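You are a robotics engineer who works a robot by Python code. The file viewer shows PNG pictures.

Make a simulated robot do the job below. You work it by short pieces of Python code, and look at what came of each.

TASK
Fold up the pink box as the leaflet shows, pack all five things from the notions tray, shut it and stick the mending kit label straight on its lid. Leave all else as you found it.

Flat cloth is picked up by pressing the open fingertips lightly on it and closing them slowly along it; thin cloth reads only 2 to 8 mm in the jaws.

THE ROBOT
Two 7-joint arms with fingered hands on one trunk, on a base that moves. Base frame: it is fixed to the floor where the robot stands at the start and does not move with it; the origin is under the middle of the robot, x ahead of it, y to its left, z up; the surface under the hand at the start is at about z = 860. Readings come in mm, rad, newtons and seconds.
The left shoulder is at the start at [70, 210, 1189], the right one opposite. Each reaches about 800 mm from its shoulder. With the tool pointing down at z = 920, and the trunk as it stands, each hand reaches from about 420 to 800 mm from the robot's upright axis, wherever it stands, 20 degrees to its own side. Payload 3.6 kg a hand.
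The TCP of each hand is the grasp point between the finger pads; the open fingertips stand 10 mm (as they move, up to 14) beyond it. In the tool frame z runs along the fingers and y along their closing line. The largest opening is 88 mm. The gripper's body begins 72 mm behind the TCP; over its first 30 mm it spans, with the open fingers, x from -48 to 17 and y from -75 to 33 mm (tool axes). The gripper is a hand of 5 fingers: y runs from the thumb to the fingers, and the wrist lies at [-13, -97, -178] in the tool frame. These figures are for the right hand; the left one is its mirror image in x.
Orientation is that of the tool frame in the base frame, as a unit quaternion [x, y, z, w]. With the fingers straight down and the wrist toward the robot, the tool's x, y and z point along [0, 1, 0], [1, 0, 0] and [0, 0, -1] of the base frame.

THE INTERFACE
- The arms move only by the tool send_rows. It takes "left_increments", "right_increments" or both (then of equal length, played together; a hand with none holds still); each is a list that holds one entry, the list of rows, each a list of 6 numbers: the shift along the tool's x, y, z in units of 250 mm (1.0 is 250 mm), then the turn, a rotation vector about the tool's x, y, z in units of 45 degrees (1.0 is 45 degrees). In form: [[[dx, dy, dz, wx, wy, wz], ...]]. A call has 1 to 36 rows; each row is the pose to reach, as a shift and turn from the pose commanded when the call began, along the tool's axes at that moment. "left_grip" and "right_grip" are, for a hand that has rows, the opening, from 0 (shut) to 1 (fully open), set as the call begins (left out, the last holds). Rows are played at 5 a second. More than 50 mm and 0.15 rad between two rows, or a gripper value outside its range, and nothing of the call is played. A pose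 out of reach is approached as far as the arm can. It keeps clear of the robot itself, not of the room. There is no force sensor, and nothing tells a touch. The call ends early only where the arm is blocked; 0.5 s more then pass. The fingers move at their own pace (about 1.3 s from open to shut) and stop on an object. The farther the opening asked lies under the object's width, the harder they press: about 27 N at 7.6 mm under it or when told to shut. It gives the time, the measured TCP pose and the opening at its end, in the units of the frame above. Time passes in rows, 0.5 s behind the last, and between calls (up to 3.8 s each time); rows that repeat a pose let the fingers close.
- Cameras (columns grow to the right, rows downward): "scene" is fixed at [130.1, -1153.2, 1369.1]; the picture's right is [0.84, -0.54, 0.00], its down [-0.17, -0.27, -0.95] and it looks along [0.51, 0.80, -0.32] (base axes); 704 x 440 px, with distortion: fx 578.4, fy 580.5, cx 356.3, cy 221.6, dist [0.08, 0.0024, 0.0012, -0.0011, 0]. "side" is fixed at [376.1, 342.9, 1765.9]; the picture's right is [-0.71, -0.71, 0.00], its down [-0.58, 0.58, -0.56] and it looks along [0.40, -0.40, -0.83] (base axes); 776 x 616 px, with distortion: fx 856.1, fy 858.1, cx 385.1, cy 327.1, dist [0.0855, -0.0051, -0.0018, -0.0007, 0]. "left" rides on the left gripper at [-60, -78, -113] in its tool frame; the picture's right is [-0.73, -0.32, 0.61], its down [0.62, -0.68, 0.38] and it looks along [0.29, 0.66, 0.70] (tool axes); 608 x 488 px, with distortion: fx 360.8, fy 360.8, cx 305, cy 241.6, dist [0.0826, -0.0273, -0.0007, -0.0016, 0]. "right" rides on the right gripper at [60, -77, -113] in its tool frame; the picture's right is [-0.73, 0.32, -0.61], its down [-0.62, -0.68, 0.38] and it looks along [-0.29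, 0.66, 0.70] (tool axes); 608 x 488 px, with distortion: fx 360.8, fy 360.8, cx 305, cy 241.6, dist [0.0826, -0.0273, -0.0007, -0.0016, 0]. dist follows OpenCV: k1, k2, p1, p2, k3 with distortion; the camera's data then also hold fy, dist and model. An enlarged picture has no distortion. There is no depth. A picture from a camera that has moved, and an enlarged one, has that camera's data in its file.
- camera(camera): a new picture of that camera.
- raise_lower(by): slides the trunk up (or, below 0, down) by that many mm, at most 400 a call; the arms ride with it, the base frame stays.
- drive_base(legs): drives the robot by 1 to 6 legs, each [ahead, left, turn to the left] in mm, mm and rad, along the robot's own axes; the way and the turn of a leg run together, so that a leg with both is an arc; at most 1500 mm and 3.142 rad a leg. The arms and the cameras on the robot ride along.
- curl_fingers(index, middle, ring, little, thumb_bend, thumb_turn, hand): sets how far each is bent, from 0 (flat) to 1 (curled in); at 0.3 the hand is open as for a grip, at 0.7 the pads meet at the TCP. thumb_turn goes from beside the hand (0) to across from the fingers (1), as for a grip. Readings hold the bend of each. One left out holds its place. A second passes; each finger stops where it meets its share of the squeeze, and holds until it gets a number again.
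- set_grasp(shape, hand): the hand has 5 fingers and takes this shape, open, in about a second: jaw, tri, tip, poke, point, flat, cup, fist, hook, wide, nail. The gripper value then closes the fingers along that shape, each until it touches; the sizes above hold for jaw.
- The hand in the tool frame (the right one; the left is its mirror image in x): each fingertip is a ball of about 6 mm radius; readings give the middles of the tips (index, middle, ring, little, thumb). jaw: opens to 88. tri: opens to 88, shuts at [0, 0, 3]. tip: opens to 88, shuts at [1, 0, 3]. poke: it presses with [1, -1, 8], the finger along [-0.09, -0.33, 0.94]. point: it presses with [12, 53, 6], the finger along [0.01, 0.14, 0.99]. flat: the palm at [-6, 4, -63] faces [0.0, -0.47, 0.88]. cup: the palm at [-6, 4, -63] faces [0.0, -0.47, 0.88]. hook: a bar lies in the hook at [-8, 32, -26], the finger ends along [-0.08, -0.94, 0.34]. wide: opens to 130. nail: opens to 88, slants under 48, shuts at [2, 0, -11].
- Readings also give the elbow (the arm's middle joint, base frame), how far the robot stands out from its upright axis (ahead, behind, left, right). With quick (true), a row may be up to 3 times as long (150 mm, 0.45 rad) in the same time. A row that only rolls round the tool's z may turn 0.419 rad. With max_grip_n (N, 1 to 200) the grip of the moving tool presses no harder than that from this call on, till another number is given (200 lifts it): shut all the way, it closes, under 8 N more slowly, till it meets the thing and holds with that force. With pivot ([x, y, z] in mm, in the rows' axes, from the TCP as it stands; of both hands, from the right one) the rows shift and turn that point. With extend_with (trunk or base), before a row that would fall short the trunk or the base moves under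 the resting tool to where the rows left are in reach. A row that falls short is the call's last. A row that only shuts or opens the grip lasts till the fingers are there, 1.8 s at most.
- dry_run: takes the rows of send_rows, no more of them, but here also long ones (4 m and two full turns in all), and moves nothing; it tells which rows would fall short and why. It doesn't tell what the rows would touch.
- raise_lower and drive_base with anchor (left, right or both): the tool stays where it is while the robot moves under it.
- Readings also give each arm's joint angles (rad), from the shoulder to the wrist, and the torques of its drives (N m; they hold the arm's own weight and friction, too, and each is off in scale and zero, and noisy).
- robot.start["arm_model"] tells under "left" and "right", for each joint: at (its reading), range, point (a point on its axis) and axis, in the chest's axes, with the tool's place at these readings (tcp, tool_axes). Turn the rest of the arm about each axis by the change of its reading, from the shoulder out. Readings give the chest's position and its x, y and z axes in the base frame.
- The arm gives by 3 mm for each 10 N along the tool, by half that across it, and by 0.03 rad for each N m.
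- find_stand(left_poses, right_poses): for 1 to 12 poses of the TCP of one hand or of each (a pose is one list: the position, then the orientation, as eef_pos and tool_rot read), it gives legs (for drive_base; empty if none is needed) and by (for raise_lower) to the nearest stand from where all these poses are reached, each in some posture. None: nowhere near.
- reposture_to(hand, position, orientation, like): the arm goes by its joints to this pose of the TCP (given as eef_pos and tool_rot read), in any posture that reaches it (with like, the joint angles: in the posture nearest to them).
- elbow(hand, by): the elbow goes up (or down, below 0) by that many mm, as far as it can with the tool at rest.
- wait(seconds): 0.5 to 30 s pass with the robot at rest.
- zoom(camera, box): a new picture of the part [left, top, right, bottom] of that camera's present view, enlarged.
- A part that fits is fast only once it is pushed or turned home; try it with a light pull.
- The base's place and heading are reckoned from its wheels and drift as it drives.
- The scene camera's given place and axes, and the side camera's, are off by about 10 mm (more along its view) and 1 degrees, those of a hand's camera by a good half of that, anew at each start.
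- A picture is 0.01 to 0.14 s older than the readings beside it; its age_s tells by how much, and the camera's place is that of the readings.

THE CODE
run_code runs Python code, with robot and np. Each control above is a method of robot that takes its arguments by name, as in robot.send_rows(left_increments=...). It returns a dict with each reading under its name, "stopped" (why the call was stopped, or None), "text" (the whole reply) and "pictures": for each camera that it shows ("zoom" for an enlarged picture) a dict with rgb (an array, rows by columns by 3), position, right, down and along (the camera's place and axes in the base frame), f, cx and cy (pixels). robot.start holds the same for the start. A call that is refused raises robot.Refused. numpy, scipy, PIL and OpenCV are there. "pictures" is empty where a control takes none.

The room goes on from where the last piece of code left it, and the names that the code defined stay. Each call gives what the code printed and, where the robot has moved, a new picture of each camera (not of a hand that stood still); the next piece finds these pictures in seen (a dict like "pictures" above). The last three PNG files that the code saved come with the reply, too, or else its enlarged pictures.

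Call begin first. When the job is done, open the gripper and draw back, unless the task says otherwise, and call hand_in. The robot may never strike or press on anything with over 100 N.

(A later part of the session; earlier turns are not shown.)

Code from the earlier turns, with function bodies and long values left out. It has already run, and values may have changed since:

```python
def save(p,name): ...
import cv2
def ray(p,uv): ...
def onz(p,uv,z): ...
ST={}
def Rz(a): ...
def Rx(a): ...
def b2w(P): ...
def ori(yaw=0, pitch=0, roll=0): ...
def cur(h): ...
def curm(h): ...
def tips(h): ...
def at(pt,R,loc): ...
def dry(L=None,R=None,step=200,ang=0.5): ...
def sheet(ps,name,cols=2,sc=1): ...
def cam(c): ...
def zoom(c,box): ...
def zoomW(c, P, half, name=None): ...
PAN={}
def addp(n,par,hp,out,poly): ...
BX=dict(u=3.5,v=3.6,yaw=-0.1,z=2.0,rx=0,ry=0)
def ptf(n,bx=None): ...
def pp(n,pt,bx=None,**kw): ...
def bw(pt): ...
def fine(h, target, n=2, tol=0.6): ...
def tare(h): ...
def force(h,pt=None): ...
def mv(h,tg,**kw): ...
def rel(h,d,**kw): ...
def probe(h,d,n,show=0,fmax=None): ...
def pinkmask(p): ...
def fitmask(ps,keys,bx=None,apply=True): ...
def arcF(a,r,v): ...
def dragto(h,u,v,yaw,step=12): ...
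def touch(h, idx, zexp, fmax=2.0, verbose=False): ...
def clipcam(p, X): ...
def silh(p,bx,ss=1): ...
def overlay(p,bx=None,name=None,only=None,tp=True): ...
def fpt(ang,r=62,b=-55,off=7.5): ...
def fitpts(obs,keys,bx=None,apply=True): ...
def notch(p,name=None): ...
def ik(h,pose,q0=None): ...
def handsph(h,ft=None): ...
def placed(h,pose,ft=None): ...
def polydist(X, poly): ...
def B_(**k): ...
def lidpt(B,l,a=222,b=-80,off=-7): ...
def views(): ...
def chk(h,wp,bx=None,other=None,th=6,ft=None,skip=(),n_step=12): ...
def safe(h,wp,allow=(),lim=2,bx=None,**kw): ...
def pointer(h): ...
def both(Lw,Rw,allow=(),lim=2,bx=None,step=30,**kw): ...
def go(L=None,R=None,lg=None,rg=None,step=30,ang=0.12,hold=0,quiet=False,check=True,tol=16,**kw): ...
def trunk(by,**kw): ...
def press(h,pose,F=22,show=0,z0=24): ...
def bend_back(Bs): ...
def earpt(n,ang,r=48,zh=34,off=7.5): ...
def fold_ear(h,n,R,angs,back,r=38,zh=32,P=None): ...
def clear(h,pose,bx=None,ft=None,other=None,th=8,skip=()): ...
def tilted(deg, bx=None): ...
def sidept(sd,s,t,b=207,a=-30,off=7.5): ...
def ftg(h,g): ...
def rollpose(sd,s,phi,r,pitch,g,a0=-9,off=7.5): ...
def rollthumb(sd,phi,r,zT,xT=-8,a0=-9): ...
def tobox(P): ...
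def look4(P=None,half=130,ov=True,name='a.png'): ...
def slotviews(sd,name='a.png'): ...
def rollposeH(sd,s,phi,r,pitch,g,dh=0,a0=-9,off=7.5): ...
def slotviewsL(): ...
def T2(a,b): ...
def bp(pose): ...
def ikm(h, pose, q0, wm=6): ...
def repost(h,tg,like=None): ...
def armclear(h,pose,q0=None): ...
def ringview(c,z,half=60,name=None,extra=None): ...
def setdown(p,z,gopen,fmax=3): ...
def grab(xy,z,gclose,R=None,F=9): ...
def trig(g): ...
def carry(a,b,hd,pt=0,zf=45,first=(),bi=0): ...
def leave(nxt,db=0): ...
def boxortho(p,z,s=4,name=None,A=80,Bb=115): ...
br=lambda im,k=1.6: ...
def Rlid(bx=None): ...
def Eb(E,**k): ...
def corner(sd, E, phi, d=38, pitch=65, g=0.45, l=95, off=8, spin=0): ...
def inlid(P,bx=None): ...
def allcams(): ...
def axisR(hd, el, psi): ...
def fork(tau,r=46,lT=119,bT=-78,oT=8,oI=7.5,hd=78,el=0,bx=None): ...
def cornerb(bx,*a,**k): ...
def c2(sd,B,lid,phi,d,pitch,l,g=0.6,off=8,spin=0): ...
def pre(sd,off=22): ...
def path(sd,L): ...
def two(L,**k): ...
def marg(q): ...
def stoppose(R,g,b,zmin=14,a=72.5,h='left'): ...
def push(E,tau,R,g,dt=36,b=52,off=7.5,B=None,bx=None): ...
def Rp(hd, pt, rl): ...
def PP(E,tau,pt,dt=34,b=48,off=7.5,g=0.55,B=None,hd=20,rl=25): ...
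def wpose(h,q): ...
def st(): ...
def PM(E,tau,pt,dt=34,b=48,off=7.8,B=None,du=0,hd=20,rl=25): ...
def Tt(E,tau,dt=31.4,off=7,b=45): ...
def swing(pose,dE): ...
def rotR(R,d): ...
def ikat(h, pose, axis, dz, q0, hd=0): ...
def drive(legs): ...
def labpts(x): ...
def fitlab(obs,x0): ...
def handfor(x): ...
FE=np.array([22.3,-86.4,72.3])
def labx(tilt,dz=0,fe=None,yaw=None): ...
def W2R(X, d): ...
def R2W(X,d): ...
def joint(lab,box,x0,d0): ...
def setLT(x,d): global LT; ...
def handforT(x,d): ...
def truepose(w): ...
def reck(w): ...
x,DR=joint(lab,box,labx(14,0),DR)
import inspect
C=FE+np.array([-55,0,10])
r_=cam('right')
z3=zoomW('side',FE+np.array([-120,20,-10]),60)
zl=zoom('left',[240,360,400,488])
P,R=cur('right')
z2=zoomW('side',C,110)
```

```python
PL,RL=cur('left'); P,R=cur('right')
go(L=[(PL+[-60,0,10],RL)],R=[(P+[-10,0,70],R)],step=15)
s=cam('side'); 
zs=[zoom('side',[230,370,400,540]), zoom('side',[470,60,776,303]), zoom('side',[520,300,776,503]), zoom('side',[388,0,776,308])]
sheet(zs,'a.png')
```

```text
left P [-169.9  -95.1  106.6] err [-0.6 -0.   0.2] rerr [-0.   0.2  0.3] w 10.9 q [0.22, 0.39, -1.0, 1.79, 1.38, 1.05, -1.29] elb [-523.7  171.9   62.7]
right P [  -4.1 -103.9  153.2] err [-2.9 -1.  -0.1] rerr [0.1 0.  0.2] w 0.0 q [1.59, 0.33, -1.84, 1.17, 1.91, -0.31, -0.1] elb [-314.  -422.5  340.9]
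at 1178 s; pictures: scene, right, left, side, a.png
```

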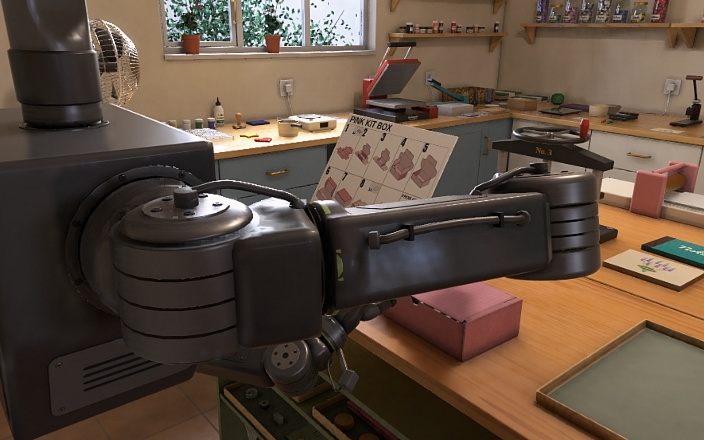

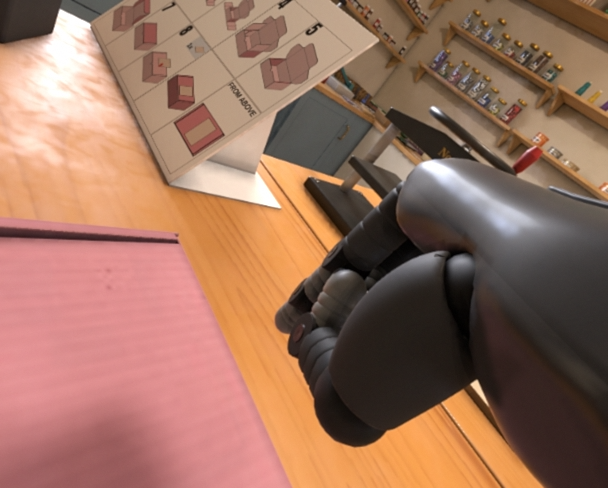

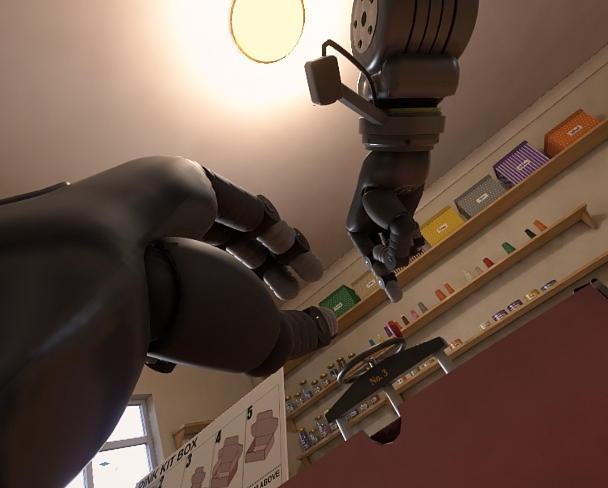

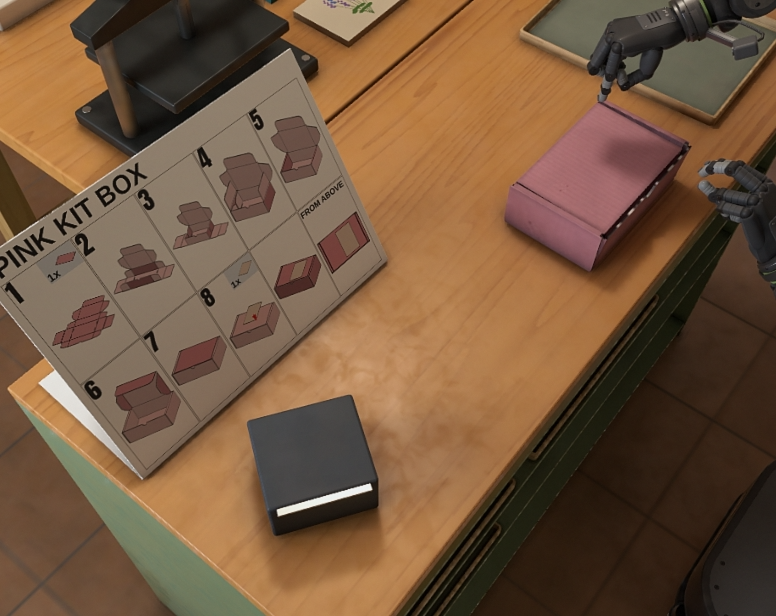

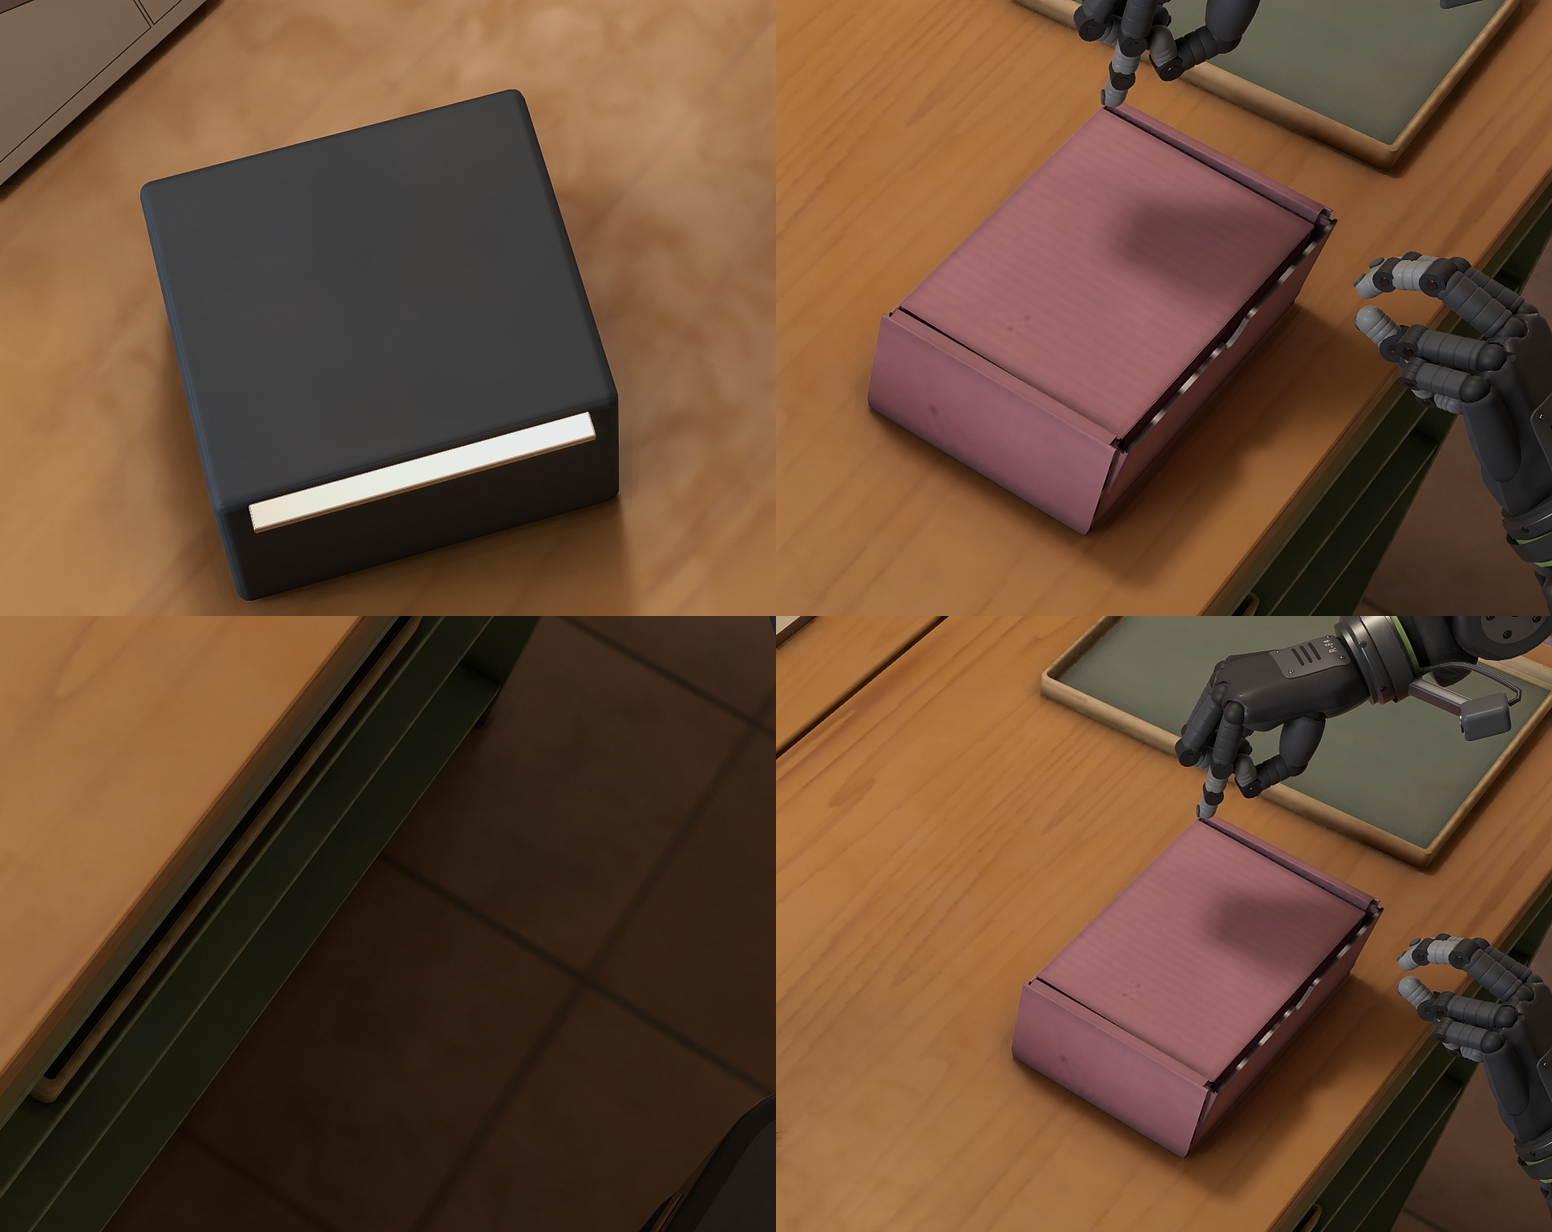

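```python
import linecache
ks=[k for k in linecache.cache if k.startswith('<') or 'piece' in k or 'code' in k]
print(len(ks), ks[:5], ks[-5:])
print(go.__code__.co_filename, labx.__code__.co_filename)
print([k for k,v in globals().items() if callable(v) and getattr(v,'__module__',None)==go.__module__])
```

```text
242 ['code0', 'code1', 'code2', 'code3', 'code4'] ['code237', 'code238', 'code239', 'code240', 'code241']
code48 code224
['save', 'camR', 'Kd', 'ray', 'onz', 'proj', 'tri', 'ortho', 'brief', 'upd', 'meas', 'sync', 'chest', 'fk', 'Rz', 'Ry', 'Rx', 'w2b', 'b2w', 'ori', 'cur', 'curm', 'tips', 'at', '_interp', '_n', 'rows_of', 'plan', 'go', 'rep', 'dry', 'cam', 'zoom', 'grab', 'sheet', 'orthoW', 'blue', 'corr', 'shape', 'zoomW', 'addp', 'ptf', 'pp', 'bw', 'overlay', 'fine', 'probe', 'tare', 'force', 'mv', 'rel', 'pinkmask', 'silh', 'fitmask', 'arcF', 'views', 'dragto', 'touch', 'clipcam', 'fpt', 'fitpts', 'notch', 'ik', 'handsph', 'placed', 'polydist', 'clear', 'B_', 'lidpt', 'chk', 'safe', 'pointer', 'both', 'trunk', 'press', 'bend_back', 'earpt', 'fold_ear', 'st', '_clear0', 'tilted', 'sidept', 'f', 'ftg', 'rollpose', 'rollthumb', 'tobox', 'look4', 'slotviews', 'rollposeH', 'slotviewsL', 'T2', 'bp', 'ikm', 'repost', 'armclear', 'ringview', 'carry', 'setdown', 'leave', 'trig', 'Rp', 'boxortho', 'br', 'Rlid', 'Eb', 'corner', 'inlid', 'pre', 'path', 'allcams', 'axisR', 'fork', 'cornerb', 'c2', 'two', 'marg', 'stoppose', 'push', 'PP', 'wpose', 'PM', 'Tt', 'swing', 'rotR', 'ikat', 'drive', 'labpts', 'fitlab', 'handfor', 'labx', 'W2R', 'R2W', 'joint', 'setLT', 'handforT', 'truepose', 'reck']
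at 1178 s; pictures: none, as the robot has not moved
```

```python
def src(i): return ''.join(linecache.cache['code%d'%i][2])
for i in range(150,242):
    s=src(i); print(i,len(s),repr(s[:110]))
```

```text
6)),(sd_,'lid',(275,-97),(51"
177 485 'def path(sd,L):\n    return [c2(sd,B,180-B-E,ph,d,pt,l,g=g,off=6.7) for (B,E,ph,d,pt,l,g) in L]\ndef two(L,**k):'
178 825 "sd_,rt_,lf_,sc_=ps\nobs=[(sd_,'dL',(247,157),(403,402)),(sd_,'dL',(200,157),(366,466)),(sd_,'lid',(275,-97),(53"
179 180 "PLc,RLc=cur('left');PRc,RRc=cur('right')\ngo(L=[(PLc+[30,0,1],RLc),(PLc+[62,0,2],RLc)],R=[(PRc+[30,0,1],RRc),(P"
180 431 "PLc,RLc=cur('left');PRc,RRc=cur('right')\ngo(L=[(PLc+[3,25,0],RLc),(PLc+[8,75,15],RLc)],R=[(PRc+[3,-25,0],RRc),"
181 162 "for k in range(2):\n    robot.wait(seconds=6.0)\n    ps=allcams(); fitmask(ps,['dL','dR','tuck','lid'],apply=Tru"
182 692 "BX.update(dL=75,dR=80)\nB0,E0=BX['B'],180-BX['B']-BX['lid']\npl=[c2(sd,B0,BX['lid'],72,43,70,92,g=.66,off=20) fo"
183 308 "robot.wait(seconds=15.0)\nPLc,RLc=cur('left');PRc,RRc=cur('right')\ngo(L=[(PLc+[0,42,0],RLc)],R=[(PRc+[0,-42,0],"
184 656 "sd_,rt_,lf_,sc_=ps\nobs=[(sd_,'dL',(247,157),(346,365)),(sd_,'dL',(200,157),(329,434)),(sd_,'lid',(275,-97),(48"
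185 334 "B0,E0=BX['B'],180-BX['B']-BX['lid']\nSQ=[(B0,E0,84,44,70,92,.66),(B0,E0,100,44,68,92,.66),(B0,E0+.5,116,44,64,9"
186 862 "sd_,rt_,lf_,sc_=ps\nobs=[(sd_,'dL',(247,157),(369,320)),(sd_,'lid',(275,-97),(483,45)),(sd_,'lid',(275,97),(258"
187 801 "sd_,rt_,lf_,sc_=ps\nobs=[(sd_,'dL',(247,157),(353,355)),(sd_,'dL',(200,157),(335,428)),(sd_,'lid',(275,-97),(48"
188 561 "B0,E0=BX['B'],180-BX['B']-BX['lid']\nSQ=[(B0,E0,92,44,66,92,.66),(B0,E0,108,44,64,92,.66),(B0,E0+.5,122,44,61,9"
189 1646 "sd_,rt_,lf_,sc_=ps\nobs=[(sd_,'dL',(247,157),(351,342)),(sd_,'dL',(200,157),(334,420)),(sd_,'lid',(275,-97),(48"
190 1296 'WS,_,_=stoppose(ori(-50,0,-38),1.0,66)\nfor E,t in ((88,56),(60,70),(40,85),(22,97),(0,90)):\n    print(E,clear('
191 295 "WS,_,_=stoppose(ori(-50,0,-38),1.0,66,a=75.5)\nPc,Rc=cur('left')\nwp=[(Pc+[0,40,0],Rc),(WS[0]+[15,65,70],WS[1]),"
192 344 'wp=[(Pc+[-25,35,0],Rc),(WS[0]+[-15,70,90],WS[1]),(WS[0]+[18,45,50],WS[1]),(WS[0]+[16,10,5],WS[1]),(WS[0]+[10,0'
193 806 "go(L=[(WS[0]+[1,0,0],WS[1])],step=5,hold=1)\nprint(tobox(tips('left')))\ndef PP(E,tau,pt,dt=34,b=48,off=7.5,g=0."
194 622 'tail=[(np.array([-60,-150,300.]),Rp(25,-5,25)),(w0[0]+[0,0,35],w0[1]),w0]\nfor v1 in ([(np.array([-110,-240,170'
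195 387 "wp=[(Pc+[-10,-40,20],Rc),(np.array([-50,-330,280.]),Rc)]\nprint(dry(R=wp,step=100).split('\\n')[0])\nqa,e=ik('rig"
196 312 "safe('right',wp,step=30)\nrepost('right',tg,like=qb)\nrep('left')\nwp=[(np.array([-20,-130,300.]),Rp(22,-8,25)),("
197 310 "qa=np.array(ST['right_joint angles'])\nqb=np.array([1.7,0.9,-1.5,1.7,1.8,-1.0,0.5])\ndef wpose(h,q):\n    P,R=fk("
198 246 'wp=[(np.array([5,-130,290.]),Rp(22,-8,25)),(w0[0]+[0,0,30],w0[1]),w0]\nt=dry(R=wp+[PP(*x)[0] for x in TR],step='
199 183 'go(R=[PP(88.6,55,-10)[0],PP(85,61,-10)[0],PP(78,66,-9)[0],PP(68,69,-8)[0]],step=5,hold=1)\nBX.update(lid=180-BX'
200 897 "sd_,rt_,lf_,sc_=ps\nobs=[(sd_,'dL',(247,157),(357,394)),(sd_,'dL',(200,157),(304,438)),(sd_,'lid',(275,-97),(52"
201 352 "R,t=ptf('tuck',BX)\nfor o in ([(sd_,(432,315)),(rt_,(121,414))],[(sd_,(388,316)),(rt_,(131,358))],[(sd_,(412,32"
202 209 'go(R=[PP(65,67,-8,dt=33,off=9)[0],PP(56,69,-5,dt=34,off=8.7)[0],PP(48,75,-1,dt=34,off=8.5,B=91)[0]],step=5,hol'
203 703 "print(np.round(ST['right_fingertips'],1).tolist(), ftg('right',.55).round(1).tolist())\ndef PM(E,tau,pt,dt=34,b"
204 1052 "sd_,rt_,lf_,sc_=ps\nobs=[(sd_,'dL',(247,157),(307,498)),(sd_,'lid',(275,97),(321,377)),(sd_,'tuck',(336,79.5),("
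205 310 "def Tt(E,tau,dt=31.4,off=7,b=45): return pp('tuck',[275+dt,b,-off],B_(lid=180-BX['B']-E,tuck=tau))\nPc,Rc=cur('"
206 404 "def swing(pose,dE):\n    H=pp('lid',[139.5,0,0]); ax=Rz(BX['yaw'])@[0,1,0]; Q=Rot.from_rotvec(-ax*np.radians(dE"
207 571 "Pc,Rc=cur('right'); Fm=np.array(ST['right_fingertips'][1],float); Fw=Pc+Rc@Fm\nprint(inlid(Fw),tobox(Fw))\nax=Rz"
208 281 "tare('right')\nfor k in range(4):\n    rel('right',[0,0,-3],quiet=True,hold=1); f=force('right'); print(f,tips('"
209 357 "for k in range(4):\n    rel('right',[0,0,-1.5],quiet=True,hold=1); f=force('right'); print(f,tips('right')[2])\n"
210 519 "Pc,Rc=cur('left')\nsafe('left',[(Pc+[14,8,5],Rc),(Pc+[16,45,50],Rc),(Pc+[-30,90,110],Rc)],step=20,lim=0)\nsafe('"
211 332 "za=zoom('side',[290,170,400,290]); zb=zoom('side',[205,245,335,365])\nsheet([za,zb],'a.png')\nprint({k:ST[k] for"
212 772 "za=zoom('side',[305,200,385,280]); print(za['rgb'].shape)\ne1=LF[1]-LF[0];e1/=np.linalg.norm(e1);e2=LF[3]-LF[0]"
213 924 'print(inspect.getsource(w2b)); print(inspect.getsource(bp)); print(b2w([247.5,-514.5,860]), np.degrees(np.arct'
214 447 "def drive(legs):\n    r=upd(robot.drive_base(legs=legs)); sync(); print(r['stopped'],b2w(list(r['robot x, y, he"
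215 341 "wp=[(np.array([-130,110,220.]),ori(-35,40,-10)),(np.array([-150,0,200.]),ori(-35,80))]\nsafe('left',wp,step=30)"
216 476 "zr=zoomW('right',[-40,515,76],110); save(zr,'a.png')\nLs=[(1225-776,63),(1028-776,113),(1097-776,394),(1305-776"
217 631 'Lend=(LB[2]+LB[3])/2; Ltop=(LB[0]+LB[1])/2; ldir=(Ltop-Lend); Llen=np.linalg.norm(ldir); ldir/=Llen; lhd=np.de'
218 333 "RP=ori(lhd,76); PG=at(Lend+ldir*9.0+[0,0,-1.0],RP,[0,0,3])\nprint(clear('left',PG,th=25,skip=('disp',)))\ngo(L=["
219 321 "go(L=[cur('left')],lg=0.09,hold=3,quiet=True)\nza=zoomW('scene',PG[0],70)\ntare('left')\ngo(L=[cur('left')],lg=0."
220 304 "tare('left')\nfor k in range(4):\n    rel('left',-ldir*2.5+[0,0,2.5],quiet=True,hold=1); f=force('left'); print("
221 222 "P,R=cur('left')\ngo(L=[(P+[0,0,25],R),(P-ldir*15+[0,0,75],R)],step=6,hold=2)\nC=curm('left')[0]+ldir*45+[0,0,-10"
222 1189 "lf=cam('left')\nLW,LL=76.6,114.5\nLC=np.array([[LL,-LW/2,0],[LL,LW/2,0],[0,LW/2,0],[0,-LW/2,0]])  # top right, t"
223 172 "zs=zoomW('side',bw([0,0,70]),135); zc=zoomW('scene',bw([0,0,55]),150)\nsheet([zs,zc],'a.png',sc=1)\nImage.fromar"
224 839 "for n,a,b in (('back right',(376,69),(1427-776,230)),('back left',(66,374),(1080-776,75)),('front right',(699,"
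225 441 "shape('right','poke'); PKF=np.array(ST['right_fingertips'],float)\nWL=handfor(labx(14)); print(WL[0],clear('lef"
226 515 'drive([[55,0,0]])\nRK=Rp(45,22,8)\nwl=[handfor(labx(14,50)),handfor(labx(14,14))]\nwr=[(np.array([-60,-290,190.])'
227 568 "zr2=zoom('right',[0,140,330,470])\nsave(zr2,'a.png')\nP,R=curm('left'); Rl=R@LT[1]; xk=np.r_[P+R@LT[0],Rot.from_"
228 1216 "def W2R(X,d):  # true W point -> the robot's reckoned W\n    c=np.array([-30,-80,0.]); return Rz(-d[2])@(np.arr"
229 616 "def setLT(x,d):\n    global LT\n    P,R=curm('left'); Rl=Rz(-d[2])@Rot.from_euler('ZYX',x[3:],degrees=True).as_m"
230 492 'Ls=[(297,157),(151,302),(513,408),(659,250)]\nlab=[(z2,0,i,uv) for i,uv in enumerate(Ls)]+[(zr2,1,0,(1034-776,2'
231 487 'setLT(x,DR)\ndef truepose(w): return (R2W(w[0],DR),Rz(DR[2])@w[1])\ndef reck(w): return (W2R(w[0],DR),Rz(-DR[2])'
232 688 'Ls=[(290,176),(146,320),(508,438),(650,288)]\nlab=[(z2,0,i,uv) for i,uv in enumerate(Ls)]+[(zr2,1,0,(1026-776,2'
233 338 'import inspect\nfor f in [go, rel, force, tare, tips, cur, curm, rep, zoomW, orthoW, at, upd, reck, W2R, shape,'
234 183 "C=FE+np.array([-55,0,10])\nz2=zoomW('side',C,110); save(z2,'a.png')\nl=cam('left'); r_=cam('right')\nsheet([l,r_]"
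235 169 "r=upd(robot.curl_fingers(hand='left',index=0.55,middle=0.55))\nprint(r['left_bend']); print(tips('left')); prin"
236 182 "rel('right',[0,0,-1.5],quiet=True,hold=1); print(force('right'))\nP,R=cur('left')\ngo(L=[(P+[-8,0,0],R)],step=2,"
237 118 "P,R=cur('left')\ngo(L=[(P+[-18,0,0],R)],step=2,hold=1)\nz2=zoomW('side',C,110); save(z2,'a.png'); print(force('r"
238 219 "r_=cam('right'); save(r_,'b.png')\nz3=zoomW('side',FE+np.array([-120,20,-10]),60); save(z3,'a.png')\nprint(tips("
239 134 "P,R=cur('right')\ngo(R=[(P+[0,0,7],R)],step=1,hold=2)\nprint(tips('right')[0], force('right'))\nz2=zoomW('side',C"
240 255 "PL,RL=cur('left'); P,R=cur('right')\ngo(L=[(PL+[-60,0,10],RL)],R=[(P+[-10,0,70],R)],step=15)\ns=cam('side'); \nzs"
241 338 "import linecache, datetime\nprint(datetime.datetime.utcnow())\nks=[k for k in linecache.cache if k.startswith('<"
at 1178 s; pictures: none, as the robot has not moved
```

```python
for n,v in PAN.items(): print(n,v[0],v[1][:2],v[2][:2],v[3][:,:2].round(1).tolist())
print({k:v for k,v in ST.items() if 'robot' in k or 'chest' in k or 'trunk' in k})
zs=[zoom('scene',[352,220,704,440]), zoom('scene',[100,300,400,440]), zoom('scene',[380,265,540,365]), zoom('scene',[420,90,704,267])]
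sheet(zs,'a.png')
```

```text
base None [0. 0.] [1. 0.] [[-69.5, -108.0], [69.5, -108.0], [69.5, 108.0], [-69.5, 108.0]]
F base [-69.5   0. ] [-1.  0.] [[-69.5, -105.0], [-139.0, -105.0], [-139.0, -11.0], [-132.0, -8.0], [-128.5, 0.0], [-132.0, 8.0], [-139.0, 11.0], [-139.0, 105.0], [-69.5, 105.0]]
B base [69.5  0. ] [1. 0.] [[69.5, -105.0], [139.5, -105.0], [139.5, 105.0], [69.5, 105.0]]
lid B [139.5   0. ] [1. 0.] [[139.5, -97.0], [275.0, -97.0], [275.0, 97.0], [139.5, 97.0]]
tuck lid [275.   0.] [1. 0.] [[275.0, -92.0], [318.0, -92.0], [332.0, -86.0], [338.0, -72.0], [338.0, 72.0], [332.0, 86.0], [318.0, 92.0], [275.0, 92.0]]
eFL F [  0. 105.] [0. 1.] [[-73.0, 105.0], [-137.0, 105.0], [-134.0, 145.0], [-121.0, 170.0], [-77.0, 170.0], [-73.0, 165.0]]
eBL B [  0. 105.] [0. 1.] [[73.0, 105.0], [137.0, 105.0], [134.0, 145.0], [121.0, 170.0], [77.0, 170.0], [73.0, 165.0]]
sL base [  0. 108.] [0. 1.] [[-71.0, 108.0], [71.0, 108.0], [71.0, 177.5], [-71.0, 177.5]]
tL sL [  0.  177.5] [0. 1.] [[-66.7, 177.5], [66.7, 177.5], [66.7, 183.8], [-66.7, 183.8]]
iL tL [  0.  183.8] [0. 1.] [[-66.5, 183.8], [66.5, 183.8], [64.0, 251.3], [50.0, 251.3], [48.0, 254.5], [26.0, 254.5], [24.0, 251.3], [-24.0, 251.3], [-26.0, 254.5], [-48.0, 254.5], [-50.0, 251.3], [-64.0, 251.3]]
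dL lid [ 0. 97.] [0. 1.] [[142.5, 97.0], [144.0, 106.0], [148.0, 115.0], [157.0, 127.0], [175.0, 143.0], [200.0, 157.0], [247.0, 157.0], [268.0, 97.0]]
eFR F [   0. -105.] [ 0. -1.] [[-73.0, -105.0], [-137.0, -105.0], [-134.0, -145.0], [-121.0, -170.0], [-77.0, -170.0], [-73.0, -165.0]]
eBR B [   0. -105.] [ 0. -1.] [[73.0, -105.0], [137.0, -105.0], [134.0, -145.0], [121.0, -170.0], [77.0, -170.0], [73.0, -165.0]]
sR base [   0. -108.] [ 0. -1.] [[-71.0, -108.0], [71.0, -108.0], [71.0, -177.5], [-71.0, -177.5]]
tR sR [   0.  -177.5] [ 0. -1.] [[-66.7, -177.5], [66.7, -177.5], [66.7, -183.8], [-66.7, -183.8]]
iR tR [   0.  -183.8] [ 0. -1.] [[-66.5, -183.8], [66.5, -183.8], [64.0, -251.3], [50.0, -251.3], [48.0, -254.5], [26.0, -254.5], [24.0, -251.3], [-24.0, -251.3], [-26.0, -254.5], [-48.0, -254.5], [-50.0, -251.3], [-64.0, -251.3]]
dR lid [  0. -97.] [ 0. -1.] [[142.5, -97.0], [144.0, -106.0], [148.0, -115.0], [157.0, -127.0], [175.0, -143.0], [200.0, -157.0], [247.0, -157.0], [268.0, -97.0]]
{'trunk travel left (down, up)': [-740.0, 200.0], 'robot x, y, heading': [133.7, -585.8, 0.092], 'chest position': [135.1, -583.3, 1206.0], 'chest axes': [[0.996, 0.0889, -0.0011], [-0.0889, 0.996, -0.0001], [0.0011, 0.0002, 1.0]]}
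at 1178 s; pictures: a.png
```

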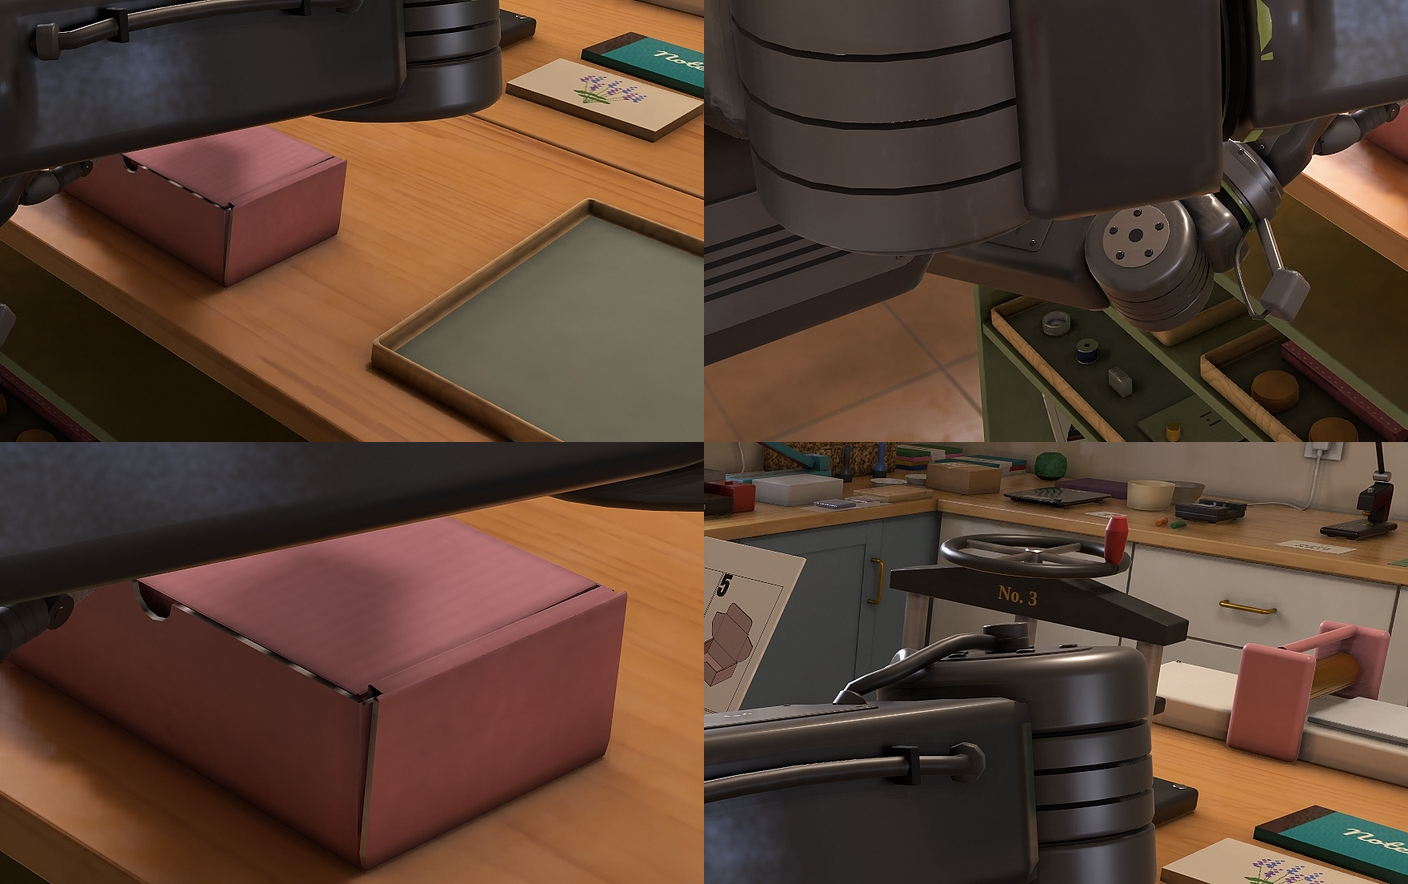

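```python
def BXr():
    p=W2R([BX['u'],BX['v'],0],DR); return B_(u=p[0],v=p[1],yaw=BX['yaw']-DR[2])
CAMP={'right':np.array([60,-77,-113.]),'left':np.array([-60,-78,-113.])}
cor=bw([-69,-96,68])
def peek(az,el,L,R,h='right',cor=cor):
    d=Rz(BX['yaw']+az)@np.array([np.cos(np.radians(el)),0,-np.sin(np.radians(el))])
    w=at(cor-d*L,R,CAMP[h]); dl=R.T@d
    s=1 if h=='right' else -1
    rt=np.array([-.73,.32*s,-.61*s]); dn=np.array([-.62*s,-.68,.38]); al=np.array([-.29*s,.66,.70])
    return reck(w),(305+361*dl@rt/(dl@al),242+361*dl@dn/(dl@al))
for hd,pt in ((30,15),(30,25),(20,20)):
    w,uv=peek(30,42,190,ori(hd,pt)); print(w[0],np.round(uv),clear('right',w,BXr(),other=placed('left',curm('left')),th=25), dry(R=[(np.array([-60,-260,170.]),w[1]),w],step=100,ang=.3).split('\n')[0][:150])
```

```text
[-117.1 -241.1  105.6] [181. 226.] [] every row is in reach
[-104.9 -234.4  124.9] [135. 279.] [] every row is in reach
[-112.3 -259.5  114.9] [112. 221.] [] every row is in reach
at 1178 s; pictures: scene, side
```

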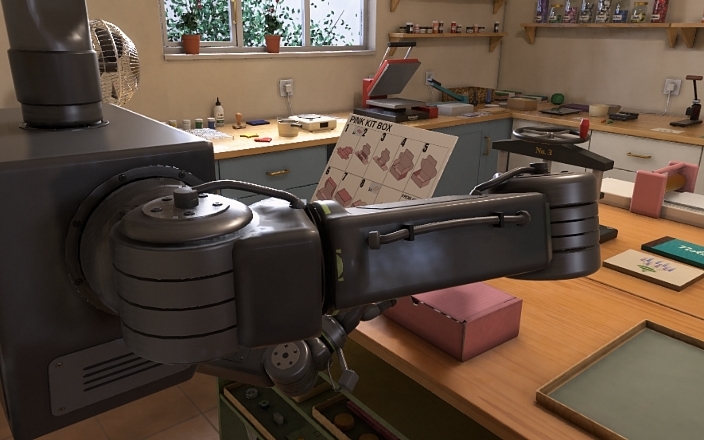

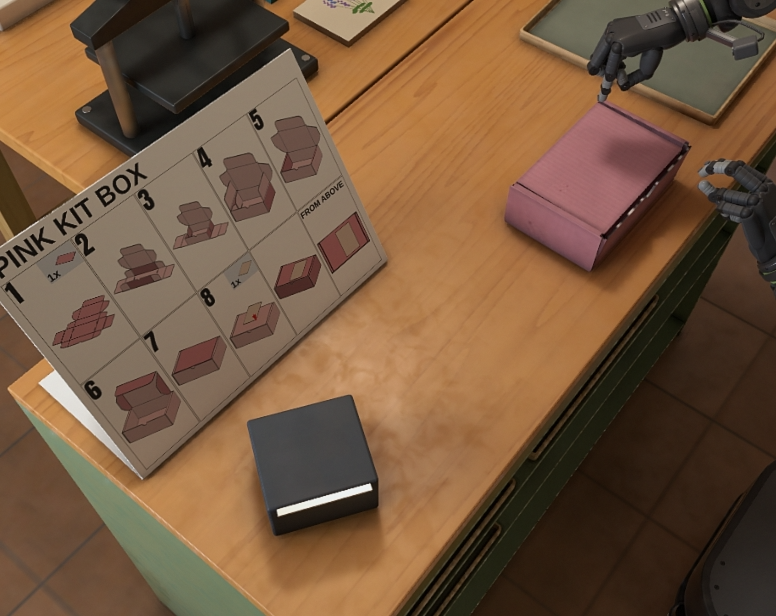

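```python
w,uv=peek(28,44,160,ori(30,15))
safe('right',[(np.array([-70,-230,165.]),w[1]),w],bx=BXr(),step=25,hold=1)
z=zoomW('right',W2R(cor,DR),25); save(z,'a.png')
```

```text
right P [ -97.  -226.    91.2] err [-1.2 -0.7  1.6] rerr [-0.1 -0.1  0.1] w 0.0 q [1.01, 0.73, -1.19, 1.83, 0.68, -0.87, 0.63] elb [-397.1 -529.2  221.4]
at 1181 s; pictures: scene, right, side, a.png
```

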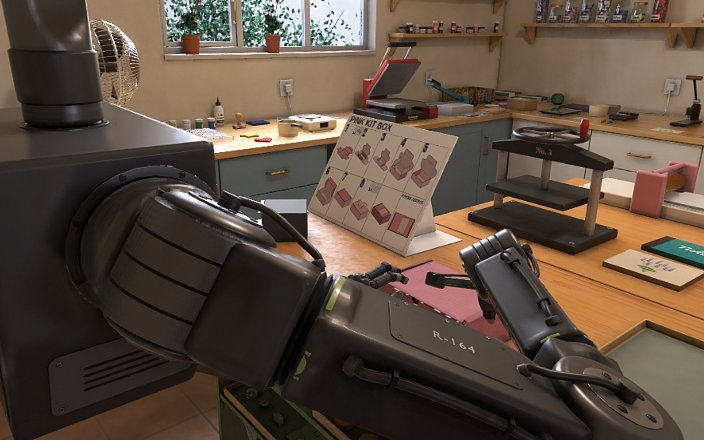

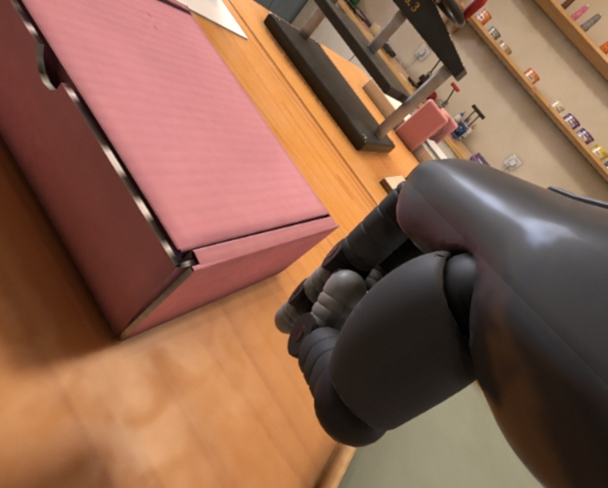

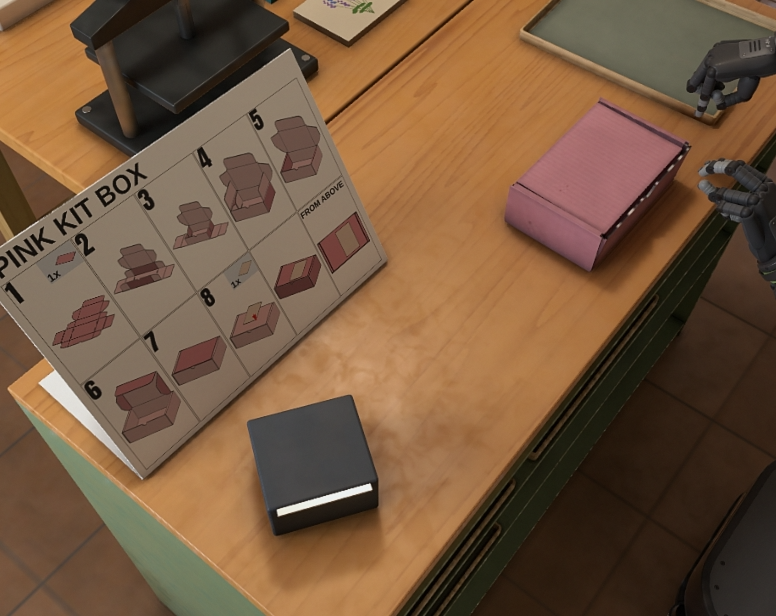

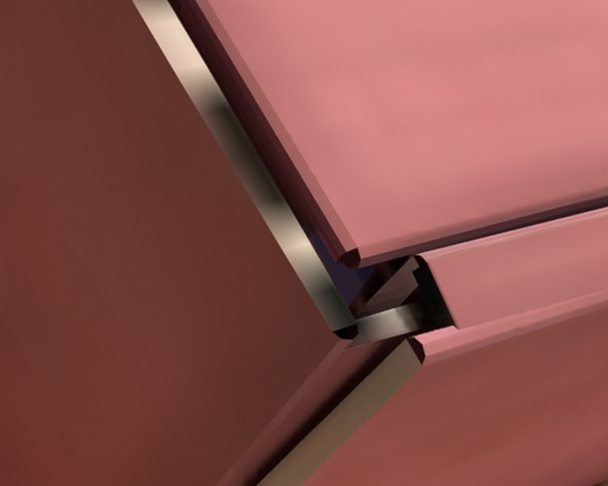

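```python
def aimzoom(P,half,h='right',gain=1):
    z=zoomW(h,W2R(P,DR),half); im=z['rgb'].astype(float)
    return z,np.clip(255*(im/255)**(1/gain),0,255).astype(np.uint8)
out=[];ZS=[]
for az,el in ((40,44),(52,42),(62,38),(52,33),(40,35),(28,35)):
    w,uv=peek(az,el,150,ori(az+2,15+(44-el)))
    safe('right',[w],bx=BXr(),step=25,hold=1,quiet=True)
    z,im=aimzoom(cor,20,gain=1.8); ZS.append(z); cv2.putText(im,f'{az},{el}',(10,30),0,1,(255,255,0),2); out.append(im)
sheet(out,'a.png',cols=3)
```

```text
at 1187 s; pictures: scene, right, side, a.png
```

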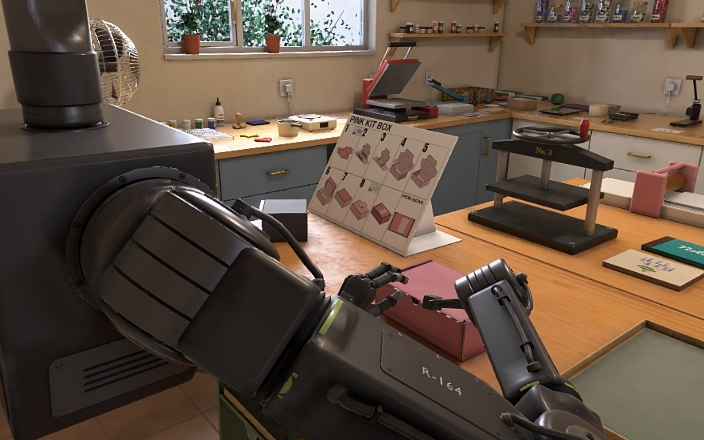

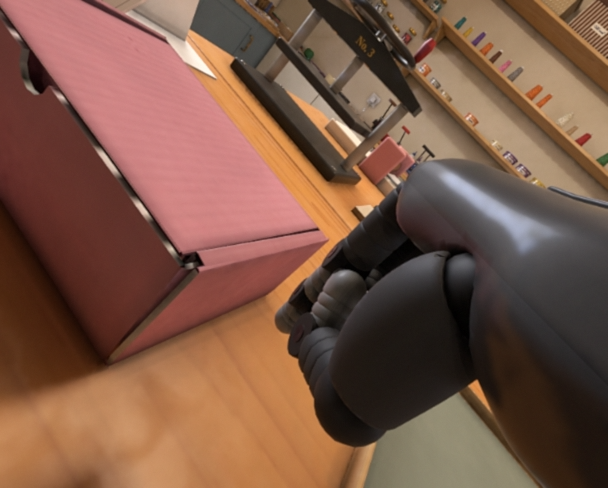

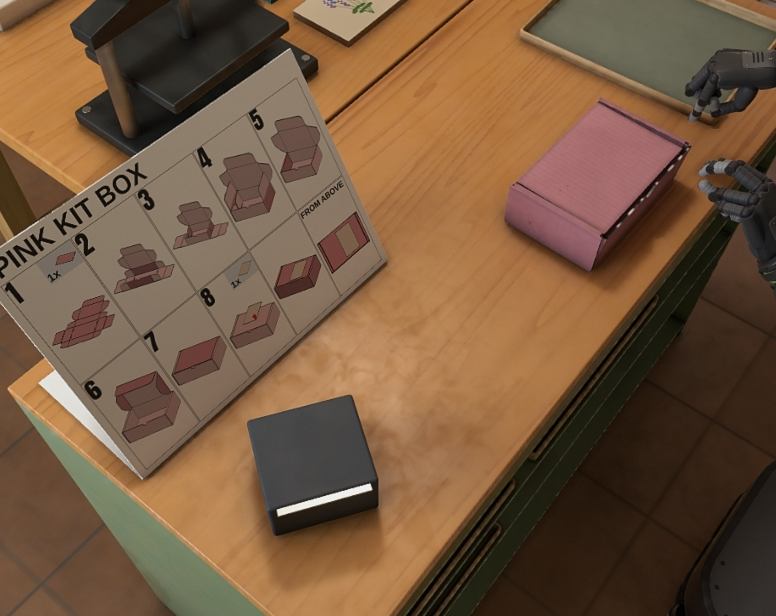

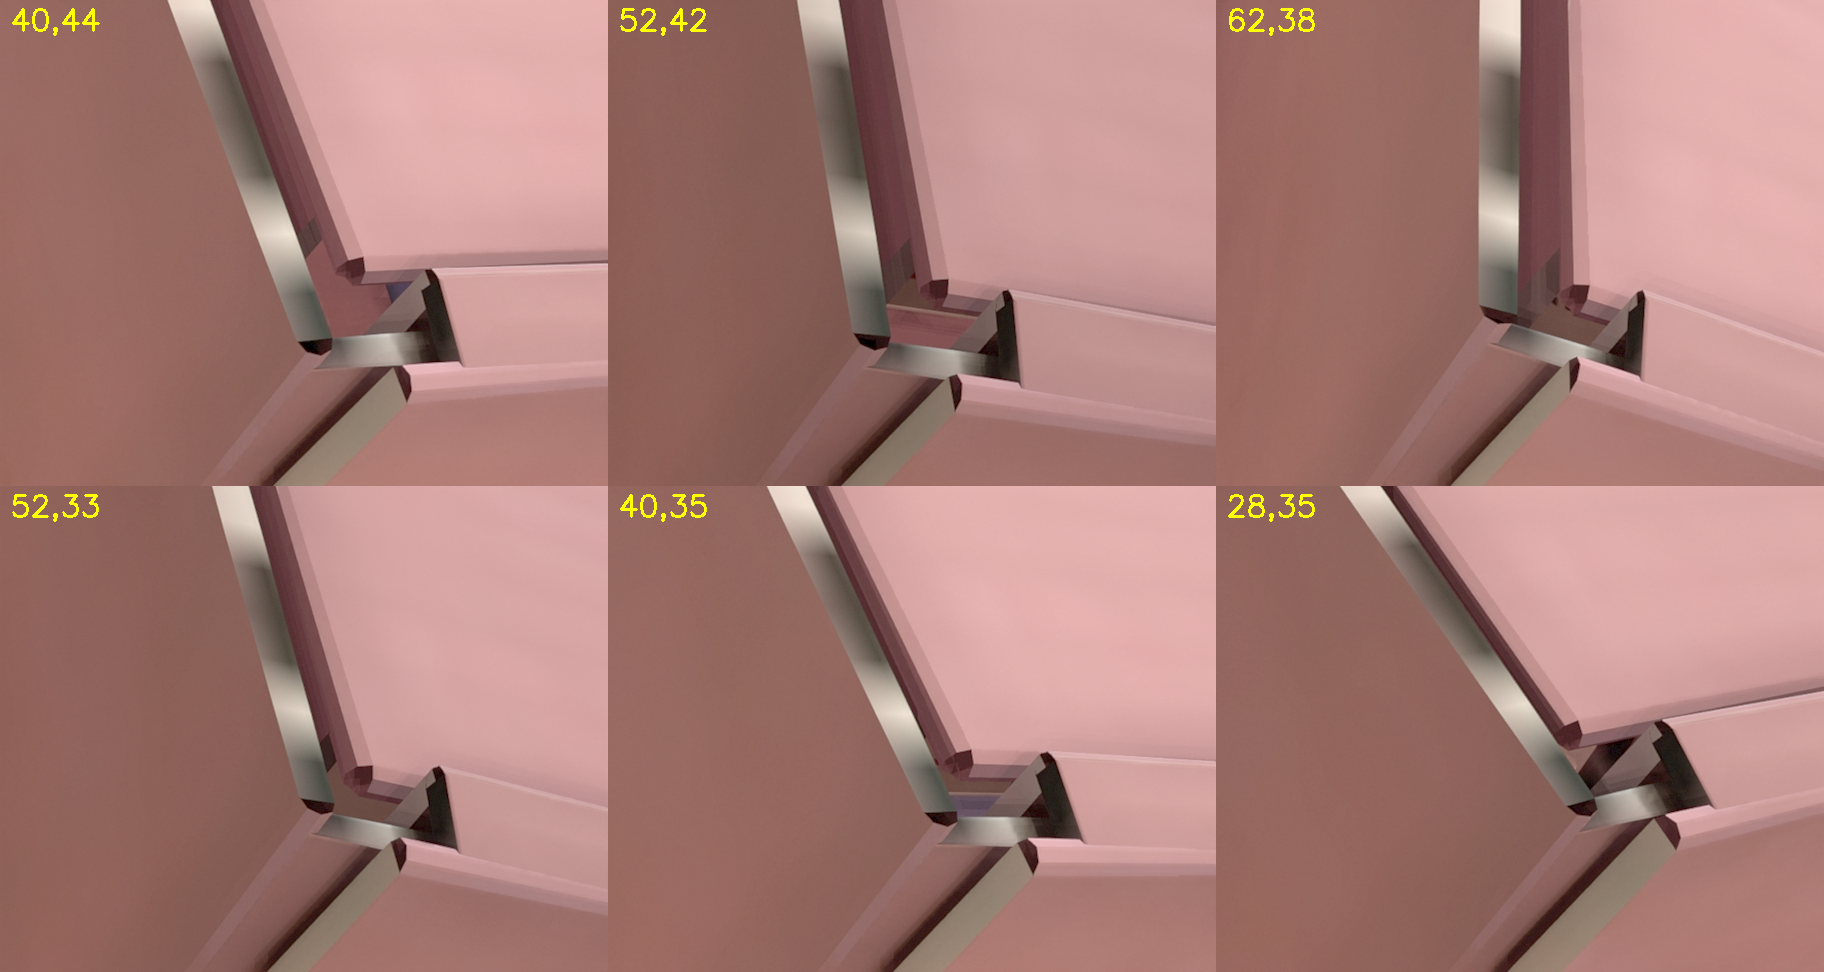

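```python
def crop(z,x,y,h=70,g=2.0):
    im=z['rgb'][y-h:y+h,x-h:x+h].astype(float); im=np.clip(im*3.2,0,255).astype(np.uint8); return cv2.resize(im,None,fx=4,fy=4,interpolation=cv2.INTER_CUBIC)
sheet([crop(ZS[1],330,300),crop(ZS[2],350,310),crop(ZS[4],375,305)],'a.png',cols=3)
for z,uv in ((ZS[1],(285,306)),(ZS[1],(368,317)),(ZS[4],(345,307)),(ZS[4],(405,308))):
    print([tobox(R2W(onz(z,uv,zz) if False else b2w(z['position']+ray(z,uv)*((860+zz-z['position'][2])/ray(z,uv)[2])),DR)).round(1).tolist() for zz in (10,20,30,40)])
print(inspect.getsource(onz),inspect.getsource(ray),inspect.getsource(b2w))
```

```text
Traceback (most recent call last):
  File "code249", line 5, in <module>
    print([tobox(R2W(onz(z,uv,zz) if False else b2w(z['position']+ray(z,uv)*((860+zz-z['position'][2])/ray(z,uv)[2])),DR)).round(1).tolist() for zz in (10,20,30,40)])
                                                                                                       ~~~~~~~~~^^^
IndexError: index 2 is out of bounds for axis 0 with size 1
at 1187 s; pictures: a.png
```

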